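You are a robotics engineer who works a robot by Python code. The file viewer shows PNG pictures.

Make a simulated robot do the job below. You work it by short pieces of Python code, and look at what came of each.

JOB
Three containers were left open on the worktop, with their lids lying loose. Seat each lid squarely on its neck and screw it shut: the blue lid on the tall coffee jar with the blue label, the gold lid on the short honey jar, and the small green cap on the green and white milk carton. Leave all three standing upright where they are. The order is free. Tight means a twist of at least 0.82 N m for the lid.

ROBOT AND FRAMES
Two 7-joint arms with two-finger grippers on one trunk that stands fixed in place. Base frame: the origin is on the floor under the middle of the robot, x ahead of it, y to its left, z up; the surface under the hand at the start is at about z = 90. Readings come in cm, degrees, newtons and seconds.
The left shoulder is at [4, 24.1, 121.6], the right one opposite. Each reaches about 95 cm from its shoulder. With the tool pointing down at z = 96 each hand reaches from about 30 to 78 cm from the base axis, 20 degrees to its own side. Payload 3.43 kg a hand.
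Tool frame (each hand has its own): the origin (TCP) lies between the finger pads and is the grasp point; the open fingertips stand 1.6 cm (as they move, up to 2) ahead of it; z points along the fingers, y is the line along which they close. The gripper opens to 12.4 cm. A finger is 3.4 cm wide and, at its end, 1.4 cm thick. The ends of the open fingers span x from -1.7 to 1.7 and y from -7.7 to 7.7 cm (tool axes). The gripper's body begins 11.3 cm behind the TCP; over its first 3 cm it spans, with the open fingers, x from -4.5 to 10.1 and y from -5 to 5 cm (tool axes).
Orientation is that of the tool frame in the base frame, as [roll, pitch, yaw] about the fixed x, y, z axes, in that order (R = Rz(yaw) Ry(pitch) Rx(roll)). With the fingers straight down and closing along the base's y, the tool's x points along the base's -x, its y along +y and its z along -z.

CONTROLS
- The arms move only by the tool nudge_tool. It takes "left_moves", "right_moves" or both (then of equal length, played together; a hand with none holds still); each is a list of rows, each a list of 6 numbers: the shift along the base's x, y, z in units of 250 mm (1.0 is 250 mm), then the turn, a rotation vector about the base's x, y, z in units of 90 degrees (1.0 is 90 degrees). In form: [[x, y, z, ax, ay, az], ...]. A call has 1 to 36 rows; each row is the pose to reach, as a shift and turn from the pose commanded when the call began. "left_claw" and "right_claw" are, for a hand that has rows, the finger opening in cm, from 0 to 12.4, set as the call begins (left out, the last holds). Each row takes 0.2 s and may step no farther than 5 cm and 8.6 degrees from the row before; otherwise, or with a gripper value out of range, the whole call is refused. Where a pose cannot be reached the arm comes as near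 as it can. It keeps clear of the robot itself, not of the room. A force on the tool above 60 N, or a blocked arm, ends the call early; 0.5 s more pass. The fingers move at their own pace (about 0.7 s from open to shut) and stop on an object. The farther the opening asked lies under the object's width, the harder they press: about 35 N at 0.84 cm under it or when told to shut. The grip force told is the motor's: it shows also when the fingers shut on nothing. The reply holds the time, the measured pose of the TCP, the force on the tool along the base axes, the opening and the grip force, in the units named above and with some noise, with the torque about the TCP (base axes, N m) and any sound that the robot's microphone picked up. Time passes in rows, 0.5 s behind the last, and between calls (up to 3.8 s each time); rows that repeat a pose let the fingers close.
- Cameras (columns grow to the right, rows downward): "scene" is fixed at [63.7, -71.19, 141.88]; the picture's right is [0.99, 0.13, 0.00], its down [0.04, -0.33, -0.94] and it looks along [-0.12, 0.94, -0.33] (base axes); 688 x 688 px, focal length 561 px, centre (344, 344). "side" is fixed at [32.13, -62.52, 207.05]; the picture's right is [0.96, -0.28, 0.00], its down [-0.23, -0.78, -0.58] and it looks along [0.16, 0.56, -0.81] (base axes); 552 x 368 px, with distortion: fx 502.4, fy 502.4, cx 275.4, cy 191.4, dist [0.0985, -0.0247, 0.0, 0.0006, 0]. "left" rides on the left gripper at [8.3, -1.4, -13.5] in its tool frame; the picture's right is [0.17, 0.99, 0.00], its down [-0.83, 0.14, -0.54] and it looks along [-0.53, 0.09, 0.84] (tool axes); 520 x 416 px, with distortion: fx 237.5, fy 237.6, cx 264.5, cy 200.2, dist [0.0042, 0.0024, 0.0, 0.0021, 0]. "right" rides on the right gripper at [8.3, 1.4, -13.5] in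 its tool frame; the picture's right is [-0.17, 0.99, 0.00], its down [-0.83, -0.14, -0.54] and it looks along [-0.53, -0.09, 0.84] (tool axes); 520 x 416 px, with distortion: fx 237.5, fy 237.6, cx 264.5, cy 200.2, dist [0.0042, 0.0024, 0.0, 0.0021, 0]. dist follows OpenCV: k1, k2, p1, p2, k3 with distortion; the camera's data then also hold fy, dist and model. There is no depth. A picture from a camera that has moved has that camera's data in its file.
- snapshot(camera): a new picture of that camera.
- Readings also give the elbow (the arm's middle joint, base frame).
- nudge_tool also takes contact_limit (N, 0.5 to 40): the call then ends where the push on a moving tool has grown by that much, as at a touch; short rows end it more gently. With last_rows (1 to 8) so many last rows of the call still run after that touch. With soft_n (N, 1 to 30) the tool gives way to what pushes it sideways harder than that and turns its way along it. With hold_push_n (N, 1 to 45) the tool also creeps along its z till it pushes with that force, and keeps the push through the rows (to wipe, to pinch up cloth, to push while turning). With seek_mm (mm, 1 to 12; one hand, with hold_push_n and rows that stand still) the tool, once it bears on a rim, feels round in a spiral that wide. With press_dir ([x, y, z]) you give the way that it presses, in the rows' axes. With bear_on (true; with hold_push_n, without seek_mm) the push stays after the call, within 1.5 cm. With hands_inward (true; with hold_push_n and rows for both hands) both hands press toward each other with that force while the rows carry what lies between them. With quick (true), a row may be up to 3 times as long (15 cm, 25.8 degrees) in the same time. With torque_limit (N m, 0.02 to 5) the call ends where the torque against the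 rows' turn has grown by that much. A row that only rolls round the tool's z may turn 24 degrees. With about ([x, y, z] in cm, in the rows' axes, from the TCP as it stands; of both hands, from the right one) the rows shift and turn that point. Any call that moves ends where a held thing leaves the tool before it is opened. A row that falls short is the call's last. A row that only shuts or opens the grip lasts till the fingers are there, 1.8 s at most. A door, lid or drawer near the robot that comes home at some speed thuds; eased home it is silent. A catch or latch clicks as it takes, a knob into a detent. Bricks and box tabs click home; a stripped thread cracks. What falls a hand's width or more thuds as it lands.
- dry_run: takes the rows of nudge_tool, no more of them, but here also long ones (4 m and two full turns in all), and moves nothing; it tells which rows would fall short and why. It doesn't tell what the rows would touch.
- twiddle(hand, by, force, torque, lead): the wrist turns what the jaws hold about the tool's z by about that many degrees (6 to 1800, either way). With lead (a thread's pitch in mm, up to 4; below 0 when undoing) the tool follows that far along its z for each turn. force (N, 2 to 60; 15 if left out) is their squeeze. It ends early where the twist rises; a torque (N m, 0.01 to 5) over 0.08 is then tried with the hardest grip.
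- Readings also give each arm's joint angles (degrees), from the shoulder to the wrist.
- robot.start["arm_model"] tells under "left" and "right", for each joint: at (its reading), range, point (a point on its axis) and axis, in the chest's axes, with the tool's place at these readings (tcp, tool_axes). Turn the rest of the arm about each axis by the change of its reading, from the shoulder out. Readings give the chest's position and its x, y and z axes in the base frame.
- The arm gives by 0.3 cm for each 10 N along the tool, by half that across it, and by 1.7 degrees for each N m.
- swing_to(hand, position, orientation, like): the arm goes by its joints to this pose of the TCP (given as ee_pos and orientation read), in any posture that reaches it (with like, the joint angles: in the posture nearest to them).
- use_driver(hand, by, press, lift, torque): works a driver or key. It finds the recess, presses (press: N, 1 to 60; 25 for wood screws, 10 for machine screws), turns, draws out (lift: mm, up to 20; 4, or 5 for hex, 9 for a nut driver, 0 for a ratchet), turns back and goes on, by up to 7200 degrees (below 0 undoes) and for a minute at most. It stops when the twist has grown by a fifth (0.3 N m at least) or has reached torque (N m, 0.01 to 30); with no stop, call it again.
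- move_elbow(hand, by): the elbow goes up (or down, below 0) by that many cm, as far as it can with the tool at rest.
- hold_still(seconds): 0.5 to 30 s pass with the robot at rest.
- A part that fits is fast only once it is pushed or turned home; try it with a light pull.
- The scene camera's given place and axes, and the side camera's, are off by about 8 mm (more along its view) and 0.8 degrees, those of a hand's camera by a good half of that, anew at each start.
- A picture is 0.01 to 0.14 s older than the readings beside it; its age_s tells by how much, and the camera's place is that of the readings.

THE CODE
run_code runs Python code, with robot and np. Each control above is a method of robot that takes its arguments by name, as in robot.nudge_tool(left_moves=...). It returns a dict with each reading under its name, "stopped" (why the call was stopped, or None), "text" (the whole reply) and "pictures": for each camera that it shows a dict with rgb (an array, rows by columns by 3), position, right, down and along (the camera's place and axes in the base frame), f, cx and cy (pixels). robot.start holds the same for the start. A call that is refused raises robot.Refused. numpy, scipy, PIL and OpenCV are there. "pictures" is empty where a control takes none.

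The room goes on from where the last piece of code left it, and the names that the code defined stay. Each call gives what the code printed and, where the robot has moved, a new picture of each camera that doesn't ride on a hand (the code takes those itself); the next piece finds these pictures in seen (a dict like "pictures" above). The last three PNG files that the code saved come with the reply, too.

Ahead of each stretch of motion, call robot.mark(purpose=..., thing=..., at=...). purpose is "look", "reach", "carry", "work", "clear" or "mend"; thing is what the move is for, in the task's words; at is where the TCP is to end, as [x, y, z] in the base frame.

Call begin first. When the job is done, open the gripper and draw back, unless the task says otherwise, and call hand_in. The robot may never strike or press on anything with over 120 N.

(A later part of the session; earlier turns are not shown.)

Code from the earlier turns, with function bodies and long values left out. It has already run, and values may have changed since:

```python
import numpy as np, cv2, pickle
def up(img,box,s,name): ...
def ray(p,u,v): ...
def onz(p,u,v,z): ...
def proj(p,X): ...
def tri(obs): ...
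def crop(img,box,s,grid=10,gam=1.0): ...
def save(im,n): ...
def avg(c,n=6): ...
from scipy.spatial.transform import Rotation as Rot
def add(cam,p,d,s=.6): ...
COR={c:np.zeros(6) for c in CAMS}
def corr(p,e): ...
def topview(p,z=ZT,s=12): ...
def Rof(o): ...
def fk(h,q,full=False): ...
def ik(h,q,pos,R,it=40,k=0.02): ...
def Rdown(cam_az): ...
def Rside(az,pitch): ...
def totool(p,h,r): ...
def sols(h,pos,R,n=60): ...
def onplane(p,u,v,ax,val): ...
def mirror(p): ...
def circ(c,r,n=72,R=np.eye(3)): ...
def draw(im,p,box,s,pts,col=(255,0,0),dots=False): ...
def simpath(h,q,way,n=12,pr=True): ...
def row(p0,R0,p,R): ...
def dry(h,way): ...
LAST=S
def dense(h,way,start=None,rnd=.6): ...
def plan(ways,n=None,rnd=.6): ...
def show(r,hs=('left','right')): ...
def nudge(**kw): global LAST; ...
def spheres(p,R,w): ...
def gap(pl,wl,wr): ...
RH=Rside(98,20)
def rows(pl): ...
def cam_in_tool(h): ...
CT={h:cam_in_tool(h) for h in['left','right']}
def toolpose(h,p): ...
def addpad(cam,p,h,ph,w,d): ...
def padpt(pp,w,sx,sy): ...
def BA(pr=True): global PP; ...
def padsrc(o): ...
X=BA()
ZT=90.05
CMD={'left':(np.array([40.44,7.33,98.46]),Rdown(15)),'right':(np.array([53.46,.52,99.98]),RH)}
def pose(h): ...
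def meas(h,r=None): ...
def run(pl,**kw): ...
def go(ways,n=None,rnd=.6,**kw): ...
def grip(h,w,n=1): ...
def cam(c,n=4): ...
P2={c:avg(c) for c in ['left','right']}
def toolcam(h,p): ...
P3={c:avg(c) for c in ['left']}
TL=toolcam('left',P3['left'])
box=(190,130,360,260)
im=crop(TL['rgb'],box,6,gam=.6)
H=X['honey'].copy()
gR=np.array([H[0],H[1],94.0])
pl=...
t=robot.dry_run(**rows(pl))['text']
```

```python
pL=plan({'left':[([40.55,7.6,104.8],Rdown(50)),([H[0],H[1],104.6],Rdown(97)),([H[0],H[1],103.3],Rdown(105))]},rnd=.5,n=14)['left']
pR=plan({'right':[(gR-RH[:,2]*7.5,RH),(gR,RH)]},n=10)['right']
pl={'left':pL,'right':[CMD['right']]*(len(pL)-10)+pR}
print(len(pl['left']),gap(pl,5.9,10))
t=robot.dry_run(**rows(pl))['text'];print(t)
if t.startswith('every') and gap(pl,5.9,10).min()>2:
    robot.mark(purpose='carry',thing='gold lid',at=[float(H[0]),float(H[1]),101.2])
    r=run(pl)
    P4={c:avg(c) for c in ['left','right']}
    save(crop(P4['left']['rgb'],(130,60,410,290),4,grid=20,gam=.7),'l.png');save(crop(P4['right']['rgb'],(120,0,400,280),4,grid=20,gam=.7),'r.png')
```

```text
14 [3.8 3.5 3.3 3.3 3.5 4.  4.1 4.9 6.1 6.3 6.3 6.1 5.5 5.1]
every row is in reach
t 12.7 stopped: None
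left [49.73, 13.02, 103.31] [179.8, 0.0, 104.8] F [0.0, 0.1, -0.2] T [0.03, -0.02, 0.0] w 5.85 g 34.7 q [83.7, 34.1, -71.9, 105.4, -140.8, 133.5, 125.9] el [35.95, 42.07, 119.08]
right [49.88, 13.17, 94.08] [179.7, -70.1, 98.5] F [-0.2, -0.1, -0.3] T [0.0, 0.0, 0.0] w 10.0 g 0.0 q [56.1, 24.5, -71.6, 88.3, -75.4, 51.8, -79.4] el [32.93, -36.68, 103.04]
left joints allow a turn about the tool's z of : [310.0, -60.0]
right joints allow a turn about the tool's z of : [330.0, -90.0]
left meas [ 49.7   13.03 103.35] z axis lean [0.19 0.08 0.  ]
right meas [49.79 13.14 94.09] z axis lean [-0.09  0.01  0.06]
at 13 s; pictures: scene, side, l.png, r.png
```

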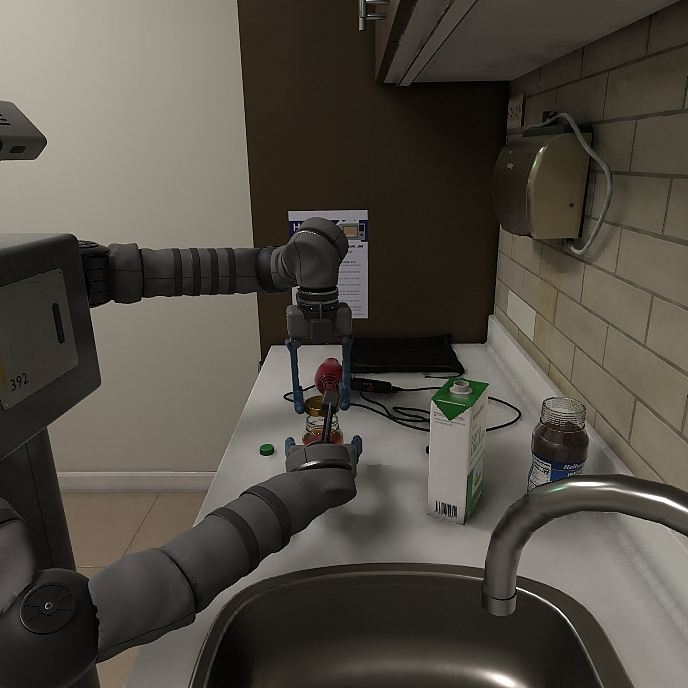

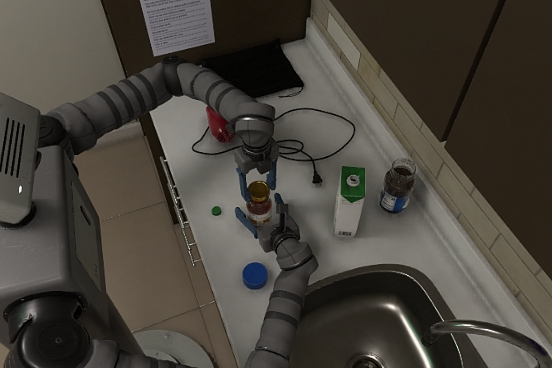

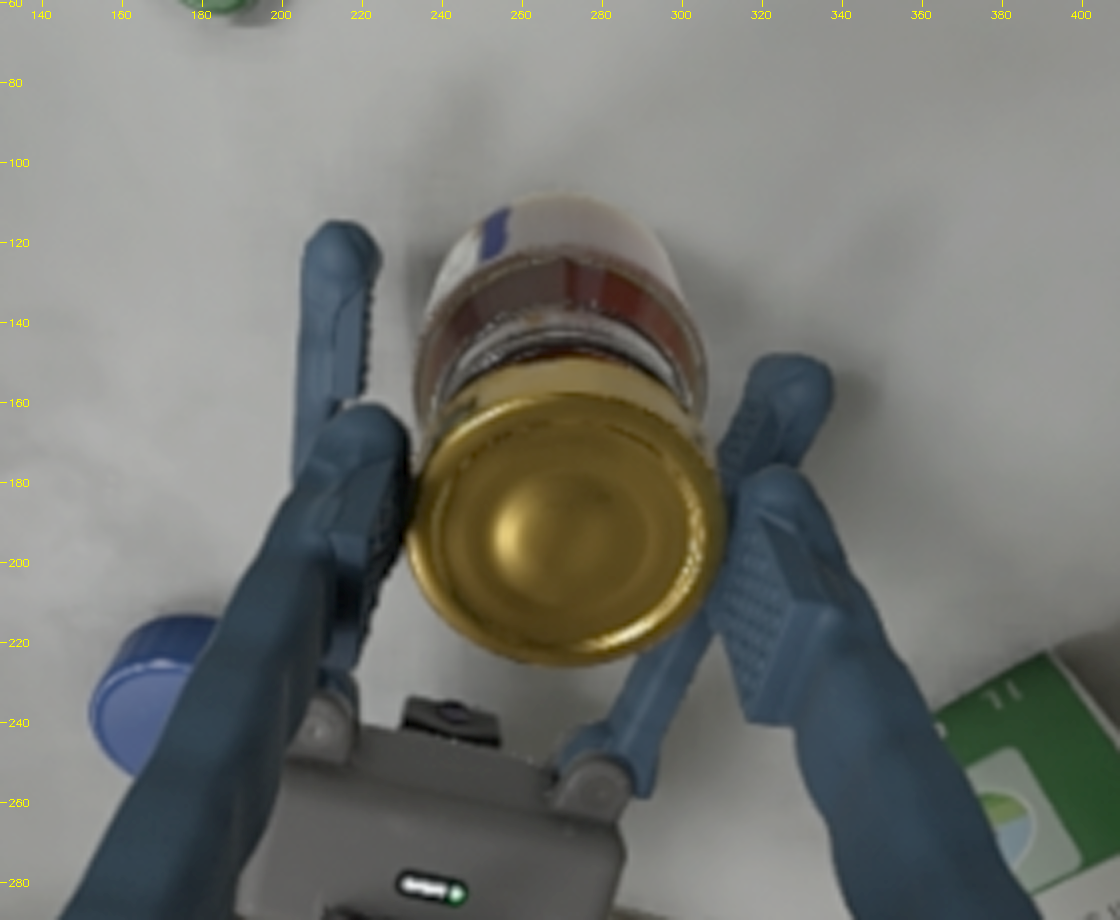

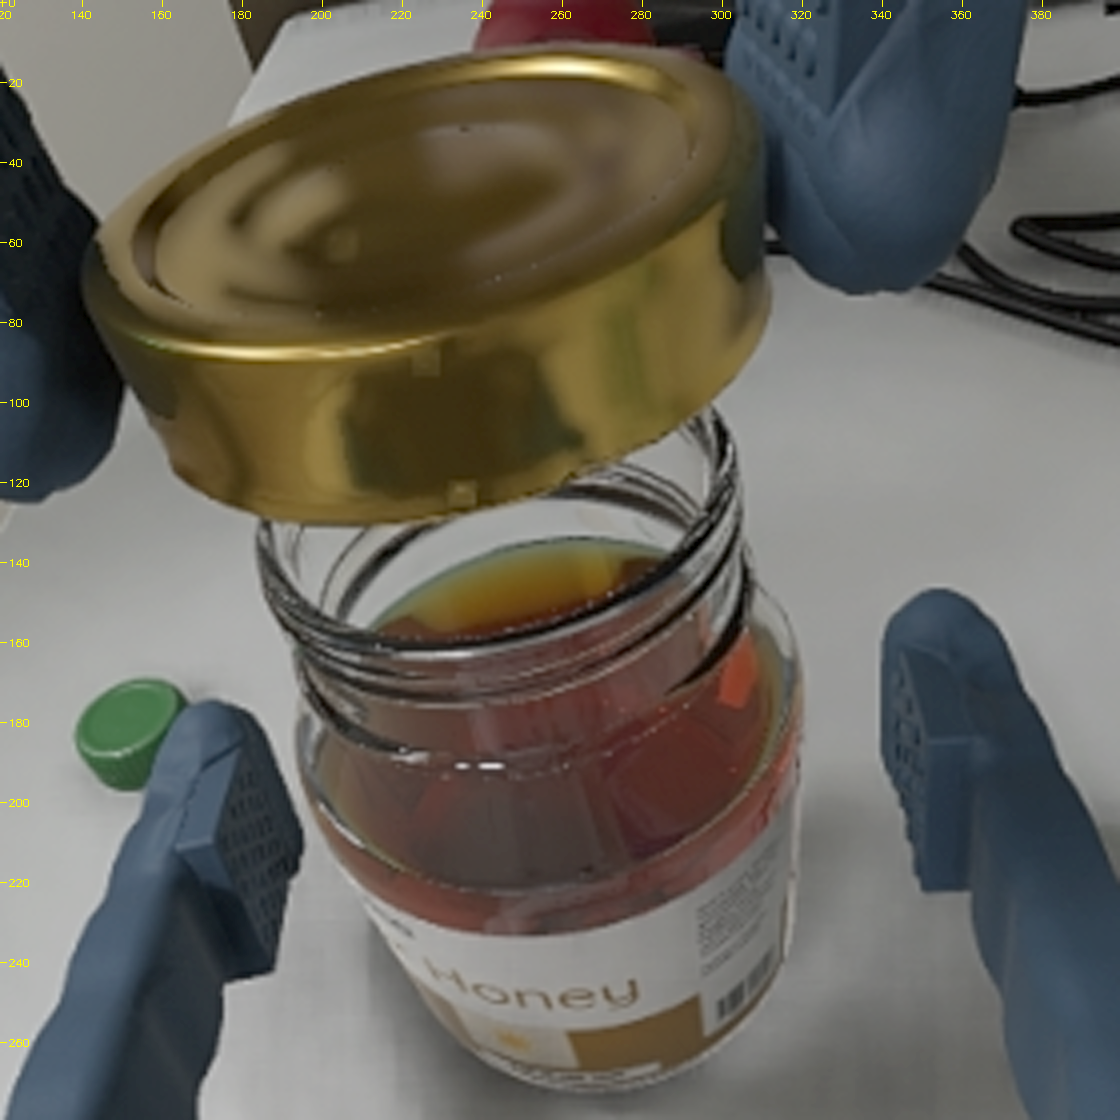

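```python
robot.mark(purpose='reach',thing='honey jar',at=[float(v) for v in gR])
r=grip('right',5.6)
P5={c:avg(c) for c in ['left','right']}
tl,Rl=meas('left')
c=corr(P5['right'],COR['right']);box=(120,0,360,280);im=crop(c['rgb'],box,4,grid=20,gam=.7)
for r_,hh in[(2.6,0),(3.4,3.3),(3.4,8.8)]: draw(im,c,box,4,circ(H-[0,0,hh],r_),dots=True)
for hh in[1.1,2.15]: draw(im,c,box,4,circ(tl+Rl@[-.1,0,hh],2.85),(0,255,0),dots=True)
save(im,'r.png')
c=corr(P5['left'],COR['left']);box=(200,90,340,240);im=crop(c['rgb'],box,7,gam=.7)
for r_,hh in[(2.6,0),(3.4,3.3),(3.4,8.8)]: draw(im,c,box,7,circ(H-[0,0,hh],r_),dots=True)
for hh in[1.1,2.15]: draw(im,c,box,7,circ(tl+Rl@[-.1,0,hh],2.85),(0,255,0),dots=True)
save(im,'l.png')
```

```text
t 13.6 stopped: None
left [49.71, 13.02, 103.31] [179.8, 0.0, 104.8] F [-0.5, 0.9, 0.7] T [0.02, 0.04, 0.01] w 5.85 g 35.1 q [83.7, 34.1, -71.9, 105.5, -140.8, 133.5, 125.9] el [35.95, 42.07, 119.08]
right [49.85, 13.18, 94.06] [179.4, -70.0, 98.7] F [-1.7, 0.0, 0.5] T [0.04, -0.06, 0.02] w 6.72 g 35.6 q [56.1, 24.5, -71.7, 88.4, -75.4, 51.7, -79.3] el [32.93, -36.68, 103.04]
left_mean force : [0.07, -0.2, -0.07]
right_mean force : [-0.26, -0.11, 0.19]
right joints allow a turn about the tool's z of : [330.0, -90.0]
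right meas [49.78 13.17 94.05] z axis lean [-0.02 -0.   -0.01]
at 14 s; pictures: scene, side, r.png, l.png
```

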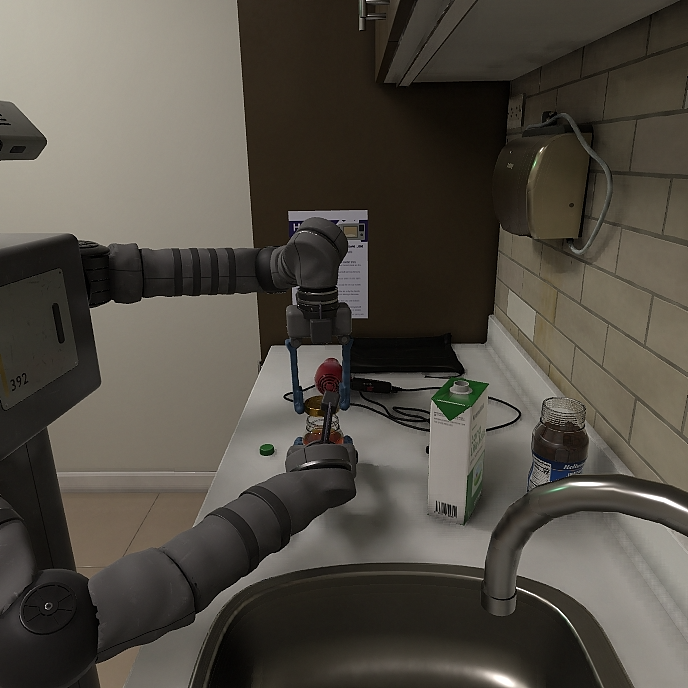

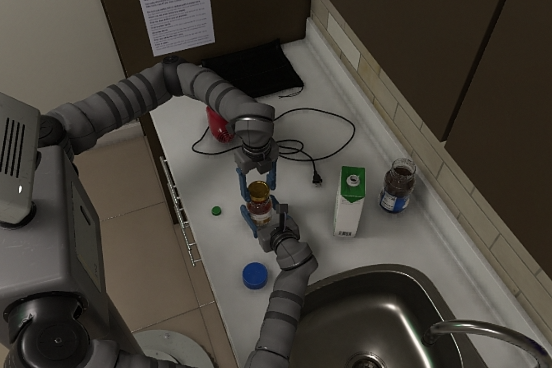

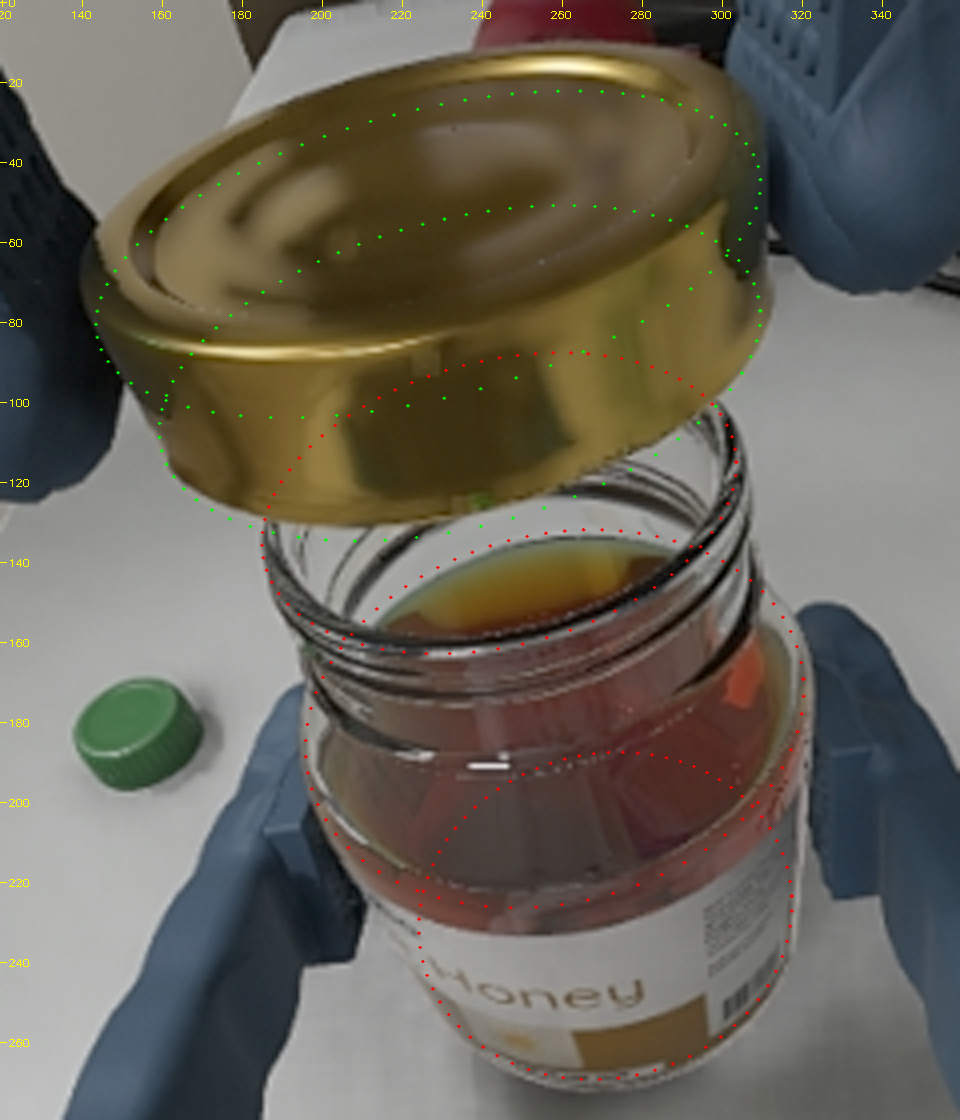

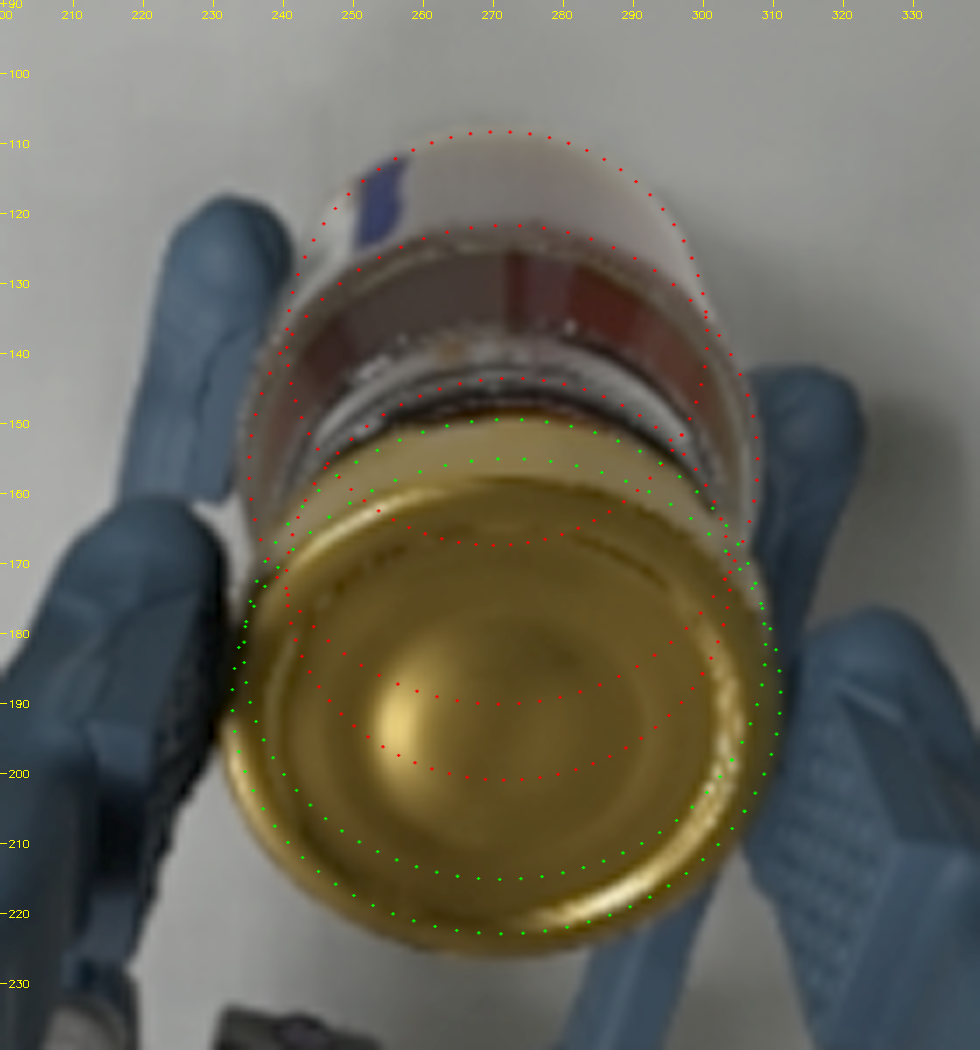

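```python
tx,ty=H[0]+.01,H[1]+.1
robot.mark(purpose='carry',thing='gold lid',at=[float(tx),float(ty),100.8])
pl={'left':[(np.array([tx,ty,z]),Rdown(105)) for z in [102.8,102.3,101.9,101.6,101.35,101.15,100.95,100.8,100.65,100.5,100.35,100.2]]}
r=run(pl,contact_limit=4)
P6={c:avg(c) for c in ['left','right']}
save(crop(P6['right']['rgb'],(120,0,380,280),4,grid=20,gam=.7),'r.png')
```

```text
t 16.2 stopped: stopped in row 11 (left hand): the force on the tool changed by as much as was asked; the commanded pose now lies on the row's line, as far along as the tool got
left [49.66, 13.0, 100.94] [179.9, 0.0, 104.8] F [-0.2, 0.4, 0.3] T [0.02, 0.01, -0.01] w 5.85 g 35.1 q [80.9, 34.4, -72.2, 105.9, -141.8, 131.2, 126.9] el [35.43, 42.33, 117.32]
right [49.87, 13.19, 94.06] [179.3, -70.0, 98.7] F [-0.4, 0.7, 0.6] T [-0.01, -0.03, 0.01] w 6.72 g 34.7 q [56.1, 24.4, -71.6, 88.3, -75.4, 51.7, -79.4] el [32.93, -36.68, 103.04]
left joints allow a turn about the tool's z of : [310.0, -60.0]
stopped in row 11 (left hand) : the force on the tool changed by as much as was asked; the commanded pose now lies on the row's line, as far along as the tool got
left meas [ 49.73  13.09 100.91] z axis lean [0.1  0.03 0.  ]
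at 16 s; pictures: scene, side, r.png
```

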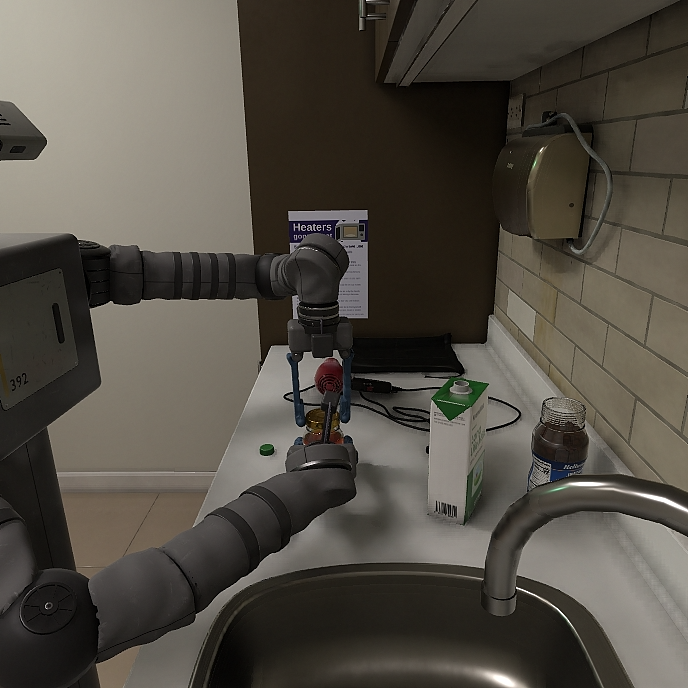

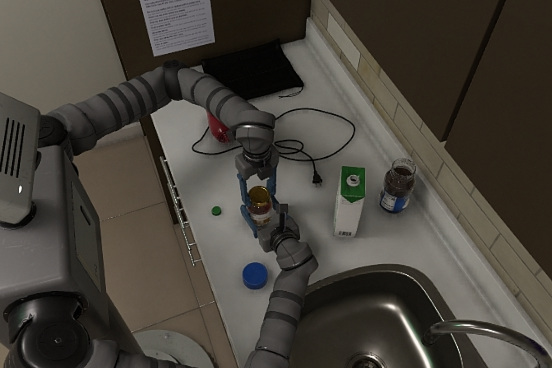

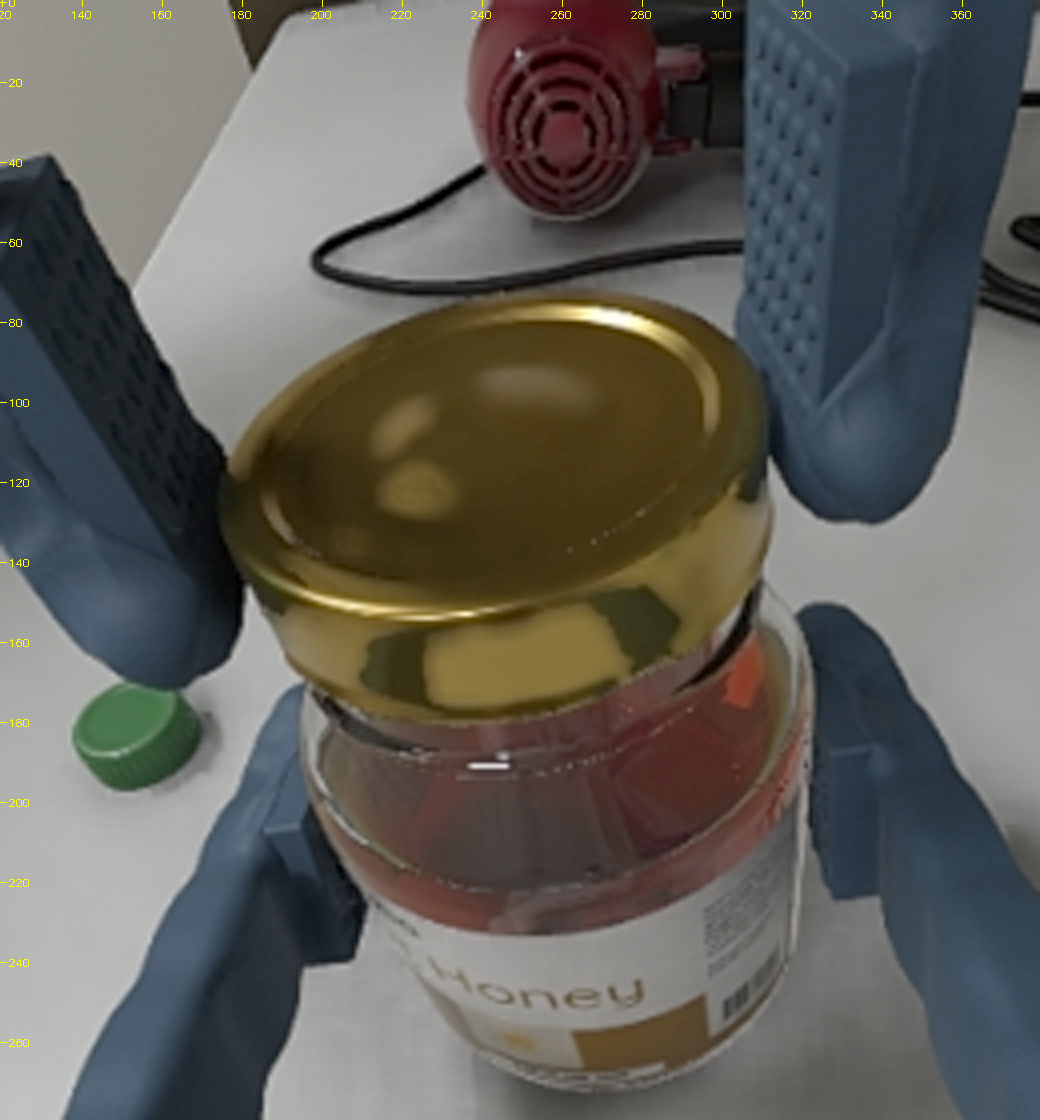

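```python
def az_of(R): return np.degrees(np.arctan2(R[1,0],R[0,0]))
def turnplan(h,steps):
    p,R=CMD[h];return {h:[(p,Rot.from_rotvec([0,0,-np.radians(a)]).as_matrix()@R) for a in np.cumsum(steps)]}
CMD['left']=(np.array([tx,ty,100.9]),Rdown(105))
pl=turnplan('left',[0,4,8]+[14]*15+[10,8,6]+[3.5]*15)
print(gap(pl,5.9,6.7))
t=robot.dry_run(**rows(pl))['text'];print(t)
if t.startswith('every'):
    robot.mark(purpose='work',thing='gold lid',at=[float(tx),float(ty),100.6])
    r=run(pl,hold_push_n=6,torque_limit=.5)
    P7={c:avg(c) for c in ['right']}
    save(crop(P7['right']['rgb'],(120,0,380,280),4,grid=20,gam=.7),'r.png')
```

```text
[2.7 2.8 2.7 2.5 2.4 2.2 2.2 2.4 2.3 2.5 2.2 2.2 2.4 2.5 2.7 2.7 2.5 2.4 2.2 2.1 2.2 2.2 2.2 2.3 2.4 2.5 2.4 2.4 2.3 2.3 2.3 2.4 2.4 2.5 2.4 2.3]
every row is in reach
t 21.8 stopped: stopped in row 24 (left hand): the torque grew by the amount asked; the commanded pose is now the measured one
left [49.82, 13.05, 100.62] [179.9, 0.1, -147.8] F [1.2, 0.5, -0.4] T [-0.03, 0.02, -0.1] w 5.85 g 34.7 q [105.6, 34.9, -104.4, 105.8, -109.0, 98.1, -109.5] el [34.69, 42.66, 129.48]
right [49.87, 13.18, 94.06] [179.3, -69.8, 98.1] F [0.3, 0.3, 0.4] T [0.07, -0.06, 0.08] w 6.72 g 35.4 q [56.0, 24.7, -71.7, 88.9, -75.8, 50.9, -78.4] el [33.15, -36.8, 103.03]
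left joints allow a turn about the tool's z of : [60.0, -310.0]
stopped in row 24 (left hand) : the torque grew by the amount asked; the commanded pose is now the measured one
left meas [ 49.73  13.06 100.62] z axis lean [-0.06  0.1   0.  ]
at 22 s; pictures: scene, side, r.png
```

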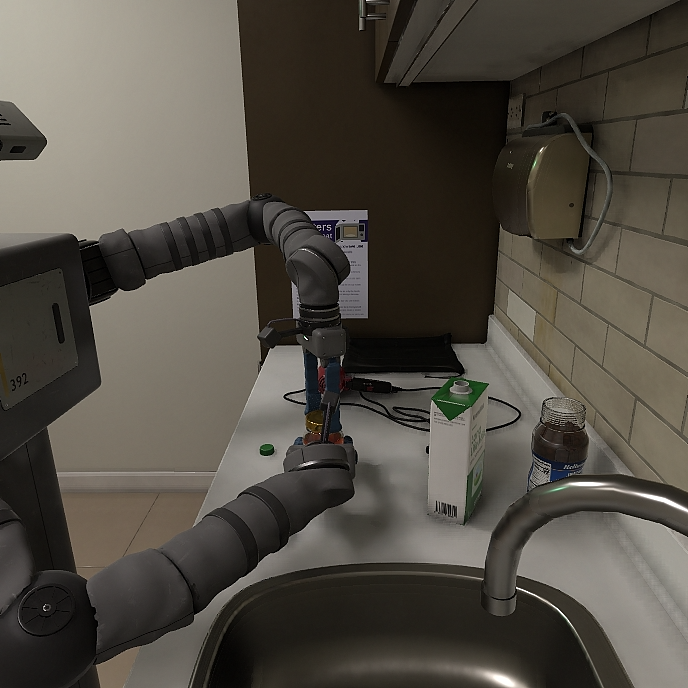

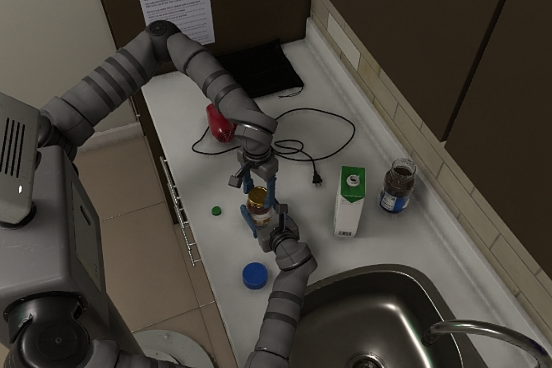

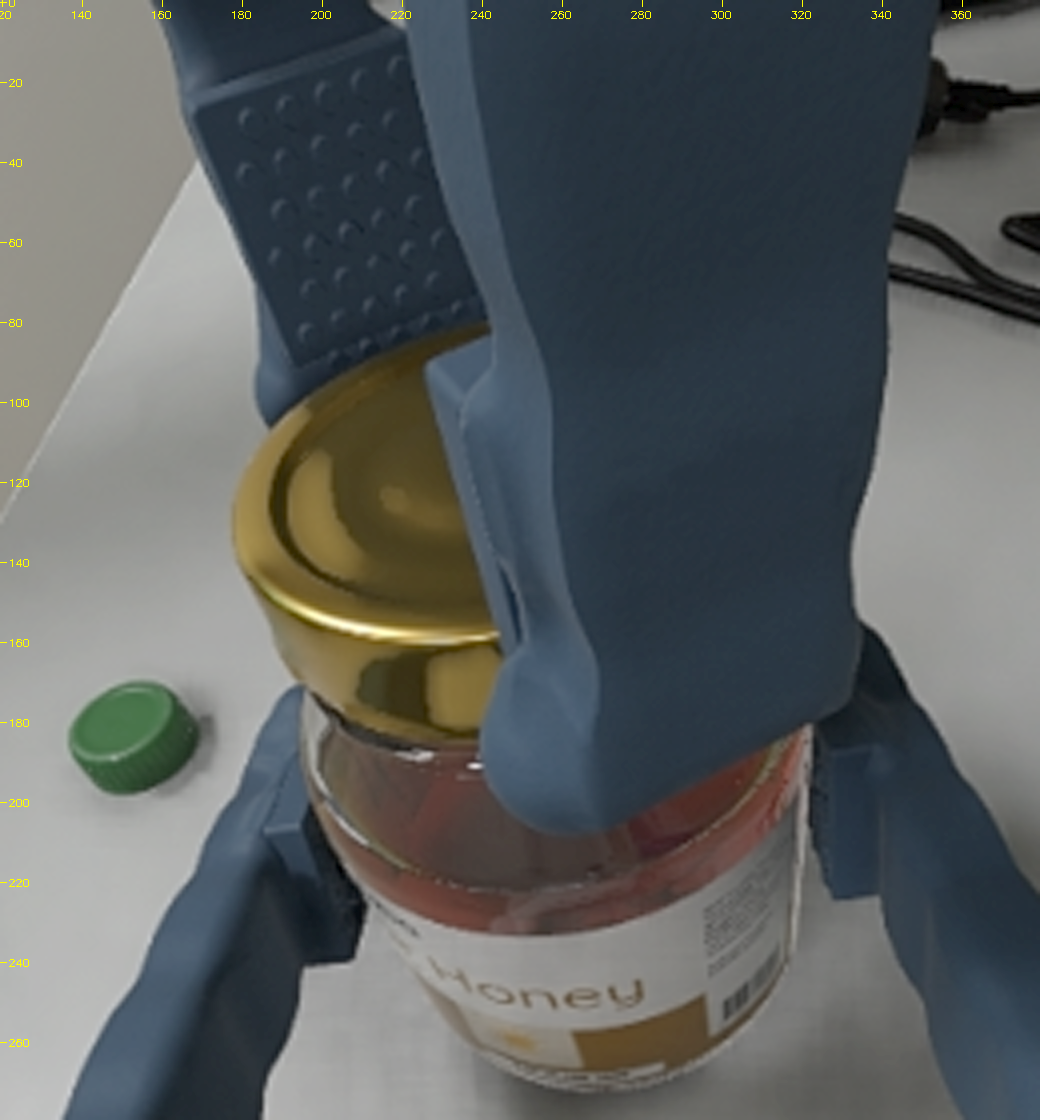

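```python
CMD['left']=(CMD['left'][0],Rdown(az_of(CMD['left'][1])))
pl=turnplan('left',[1.2]*32)
r=run(pl,torque_limit=1.12)
P8={c:avg(c) for c in ['right']}
save(np.hstack([crop(P7['right']['rgb'],(170,100,340,280),4,grid=20,gam=.7),crop(P8['right']['rgb'],(170,100,340,280),4,grid=20,gam=.7)]),'r.png')
```

```text
t 32.1 stopped: None
left [49.9, 13.14, 100.52] [-180.0, 0.2, 173.2] F [-0.6, -3.1, -0.6] T [-0.06, -0.03, 0.34] w 5.85 g 34.0 q [108.0, 34.6, -107.3, 105.9, -106.3, 95.1, -147.5] el [34.4, 42.45, 130.66]
right [49.72, 13.3, 94.04] [179.3, -69.9, 97.5] F [0.6, 3.2, 0.8] T [-0.09, 0.0, -0.34] w 6.62 g 33.3 q [56.0, 24.8, -71.9, 89.5, -76.3, 49.8, -77.0] el [33.2, -36.41, 103.05]
left joints allow a turn about the tool's z of : [20.0, -350.0]
left meas [ 49.83  13.12 100.64] z axis lean [ 0.18 -0.08  0.  ]
at 32 s; pictures: scene, side, r.png
```

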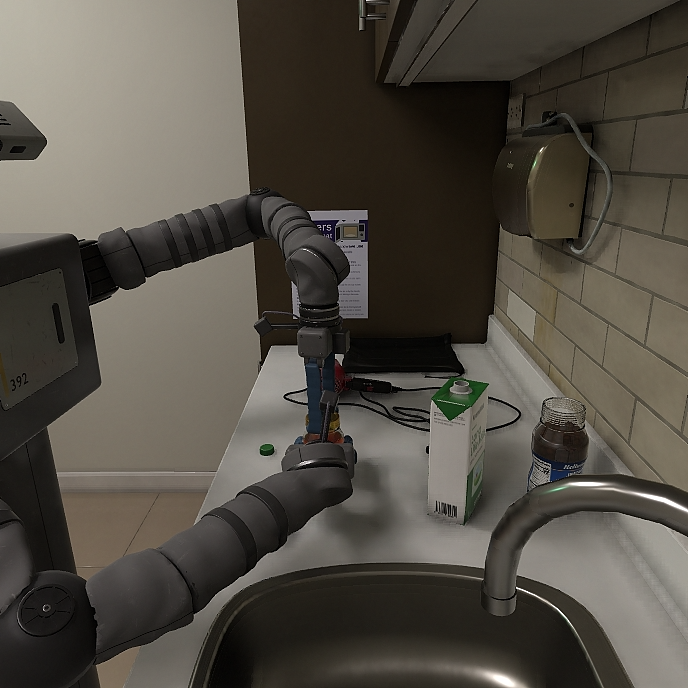

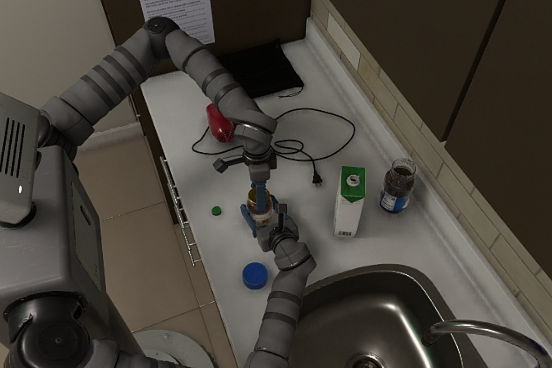

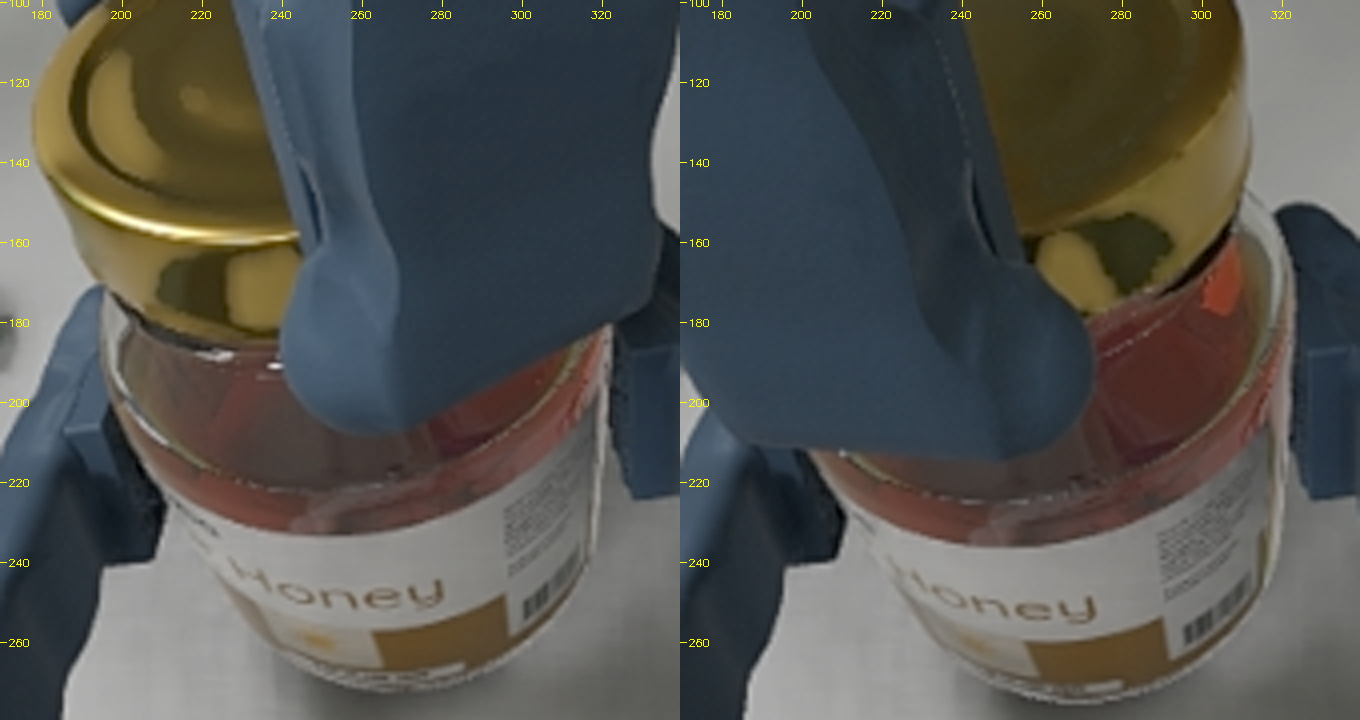

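```python
r=robot.hold_still(seconds=.5);LAST=r;show(r)
P8['left']=avg('left',10)
box=(205,135,340,250)
save(np.hstack([crop(P6['left']['rgb'],box,6,gam=.6),crop(P8['left']['rgb'],box,6,gam=.6)]),'l.png')
```

```text
t 32.6 stopped: None
left [49.9, 13.14, 100.53] [-180.0, 0.2, 173.1] F [0.0, -4.3, -0.1] T [-0.07, 0.0, 0.31] w 5.85 g 34.3 q [108.0, 34.6, -107.3, 106.0, -106.4, 95.1, -147.6] el [34.4, 42.48, 130.48]
right [49.72, 13.3, 94.04] [179.2, -69.8, 97.5] F [0.8, 4.6, 0.4] T [-0.03, -0.01, -0.32] w 6.62 g 33.0 q [56.0, 24.8, -71.9, 89.5, -76.4, 49.7, -76.9] el [33.2, -36.41, 103.05]
left_mean force : [0.32, -3.79, -0.24]
right_mean force : [0.49, 3.64, -0.11]
at 33 s; pictures: scene, side, l.png
```

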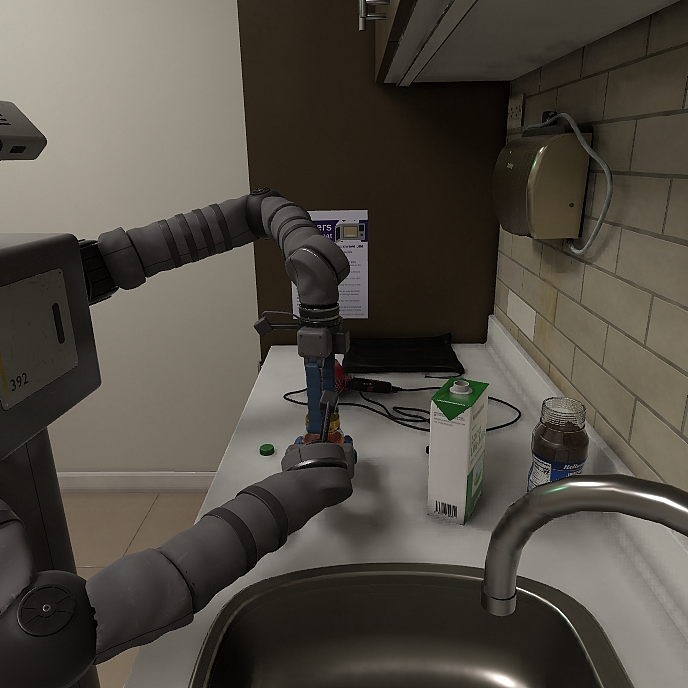

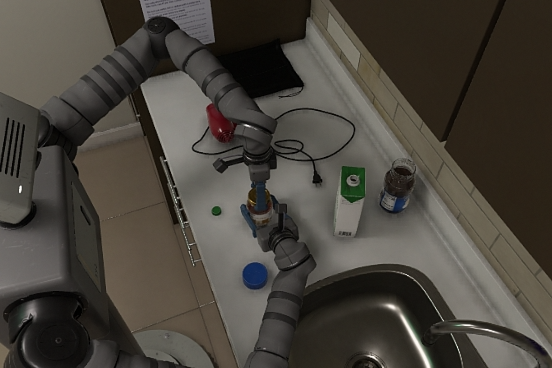

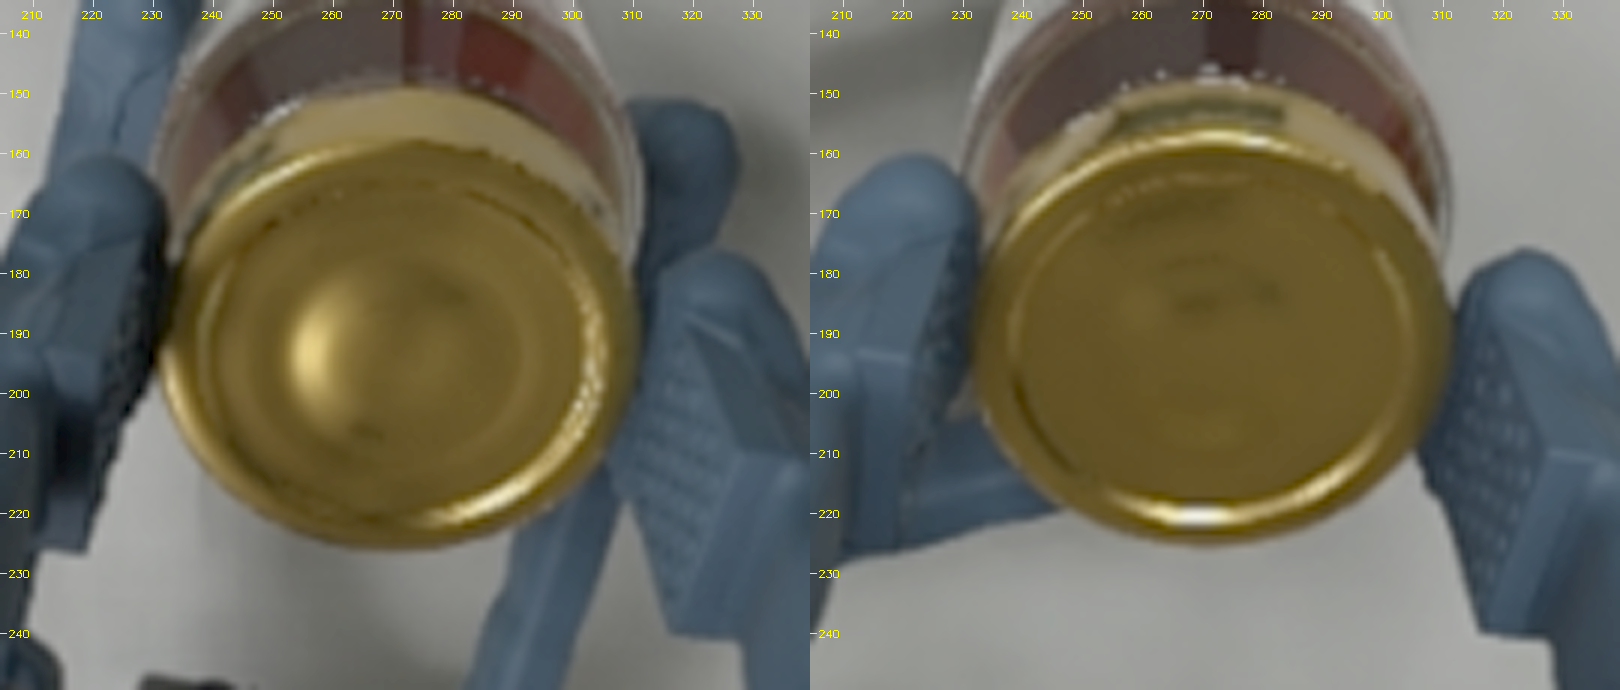

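```python
pl=turnplan('left',[0,0]+[1.0]*7)
pl['right']=[CMD['right']]*len(pl['left'])
keepR=CMD['right']
r=run(pl,torque_limit=.8,left_claw=0,right_claw=0)
P9={c:avg(c) for c in ['right']}
save(np.hstack([crop(P8['right']['rgb'],(170,100,340,280),4,grid=20,gam=.7),crop(P9['right']['rgb'],(170,100,340,280),4,grid=20,gam=.7)]),'r.png')
```

```text
t 35.0 stopped: None
left [49.73, 13.14, 100.6] [-179.9, 0.0, 167.4] F [-0.3, -4.0, -0.2] T [-0.06, 0.0, 0.98] w 5.85 g 35.0 q [108.3, 34.5, -107.7, 105.9, -105.8, 94.8, -153.2] el [34.59, 42.38, 130.42]
right [49.75, 13.26, 94.03] [-179.9, -69.9, 95.6] F [-1.2, 2.4, 0.3] T [-0.1, 0.1, -0.96] w 6.62 g 33.4 q [55.7, 25.2, -72.0, 90.4, -76.9, 48.2, -75.0] el [32.96, -36.94, 103.12]
left joints allow a turn about the tool's z of : [20.0, -360.0]
right joints allow a turn about the tool's z of : [330.0, -90.0]
left meas [ 49.75  13.11 100.66] z axis lean [-0.02 -0.1   0.  ]
right meas [49.74 13.29 94.02] z axis lean [ 2.19  0.24 -0.06]
at 35 s; pictures: scene, side, r.png
```

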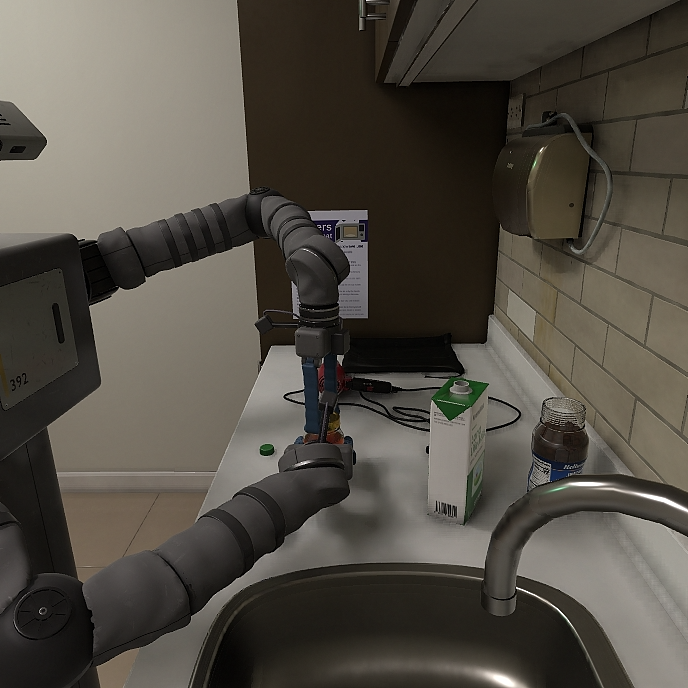

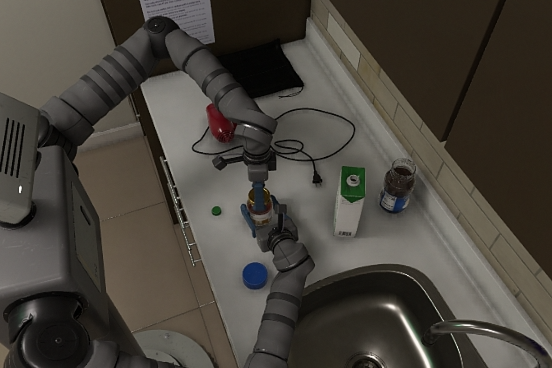

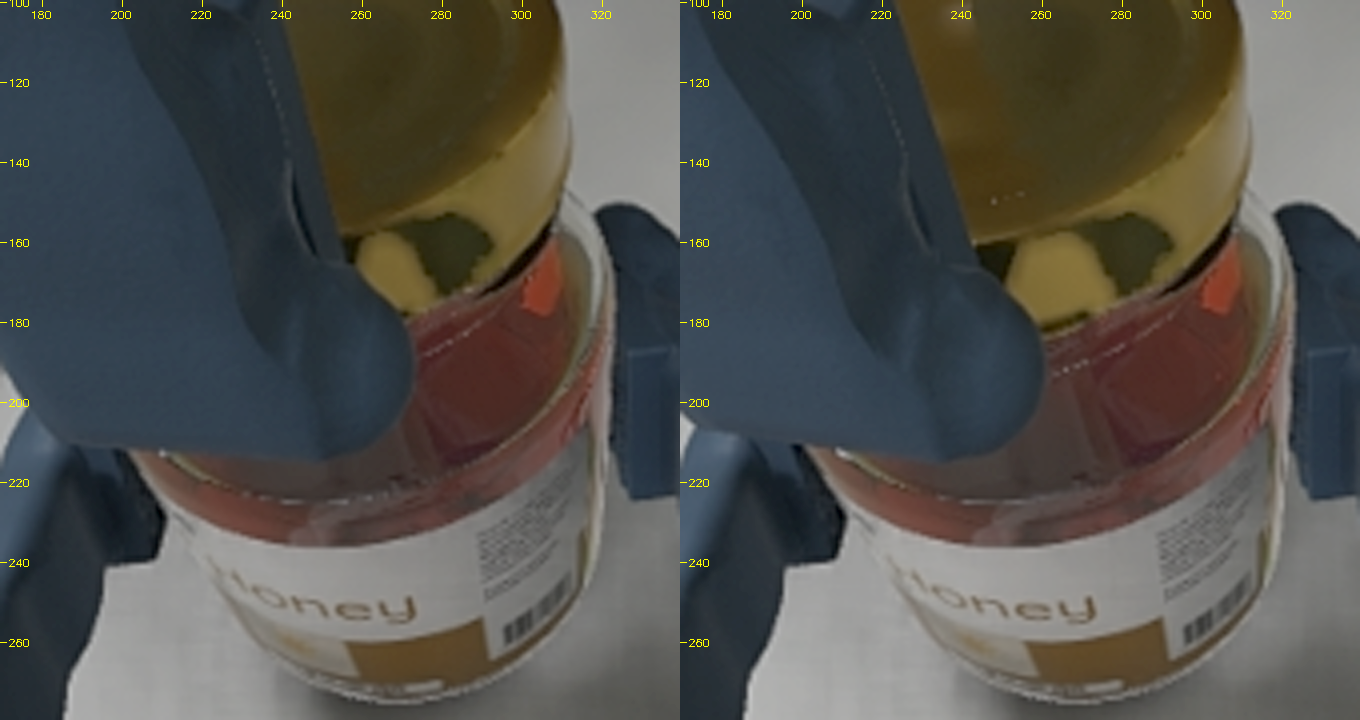

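```python
robot.mark(purpose='clear',thing='gold lid',at=[49.7,13.2,105])
r=run({h:[CMD[h]] for h in['left','right']},left_claw=7.4,right_claw=9.6)
M=X['milk'].copy();MAZ=67.7;K=X['coffee'].copy();G=X['green'].copy()
def d_cyl(Pt,c,r,top):
    a=np.linalg.norm(Pt[:,:2]-c[:2],axis=1)-r;b=Pt[:,2]-top
    return np.hypot(np.maximum(a,0),np.maximum(b,0))+np.minimum(np.maximum(a,b),0)
def d_box(Pt,c,az,top=109.3):
    a=np.radians(az);d=Pt[:,:2]-c[:2];q=np.stack([abs(d@[np.cos(a),np.sin(a)])-4.5,abs(d@[-np.sin(a),np.cos(a)])-2.87,Pt[:,2]-top],1)
    return np.linalg.norm(np.maximum(q,0),axis=1)+np.minimum(q.max(1),0)
def clear(w,wd):
    o={k:[] for k in['honey','carton','coffee','table']}
    for p,R in w:
        a,ra=spheres(p,R,wd)
        o['honey'].append((d_cyl(a,H,3.4,99.9)-ra).min());o['carton'].append((d_box(a,M,MAZ)-ra).min());o['coffee'].append((d_cyl(a,K,4,106.5)-ra).min());o['table'].append((a[:,2]-ra).min()-ZT)
    for k in o: print(k,np.round(o[k],1))
RM=Rside(MAZ,20);gM=np.array([M[0],M[1],103.])
wR=[(gR-RH[:,2]*9,RH),([55,-4.5,102.5],Rside(88,20)),(gM-RM[:,2]*13,RM),(gM-RM[:,2]*6,RM),(gM,RM)]
pR=plan({'right':wR},rnd=.8)['right'];print(len(pR));clear(pR,9.6)
P10={c:avg(c) for c in ['right']}
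save(crop(P10['right']['rgb'],(120,0,380,280),4,grid=20,gam=.7),'r.png')
print(CMD['left'][0],az_of(CMD['left'][1]))
```

```text
t 35.7 stopped: None
left [49.74, 13.15, 100.6] [-179.9, 0.0, 167.0] F [0.3, 0.5, 0.6] T [-0.03, 0.01, -0.03] w 7.41 g 0.1 q [108.3, 34.5, -107.7, 105.9, -105.8, 94.8, -153.6] el [34.45, 42.4, 130.69]
right [49.89, 13.08, 93.93] [180.0, -70.0, 97.0] F [0.3, -0.6, 0.2] T [-0.01, -0.03, -0.02] w 9.58 g 0.1 q [55.9, 24.9, -71.8, 89.3, -76.0, 50.3, -77.4] el [33.15, -36.64, 103.02]
left_mean force : [-0.36, -1.34, -0.06]
right_mean force : [-0.38, 1.76, 0.1]
left joints allow a turn about the tool's z of : [20.0, -360.0]
right joints allow a turn about the tool's z of : [330.0, -90.0]
left meas [ 49.71  13.13 100.65] z axis lean [-0.01 -0.06  0.  ]
right meas [49.77 13.11 93.98] z axis lean [ 0.93  0.11 -0.03]
13
honey [ 0.6  1.5  3.8  6.3  8.8 11.2 13.  14.7 16.2 15.1 13.8 13.3 13.2]
carton [ 9.8 10.   9.4  8.2  6.6  5.9  5.6  5.6  4.6  2.1  1.1  0.6  0.2]
coffee [26.  25.5 24.6 23.7 22.8 21.8 19.8 17.6 14.9 11.3  8.   6.   5.1]
table [ 2.6  3.6  5.   6.7  8.6 10.5 12.2 13.7 14.7 13.9 12.5 11.6 11.2]
[ 49.72552844  13.05654588 100.6172044 ] 166.7379487194778
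at 36 s; pictures: scene, side, r.png
```

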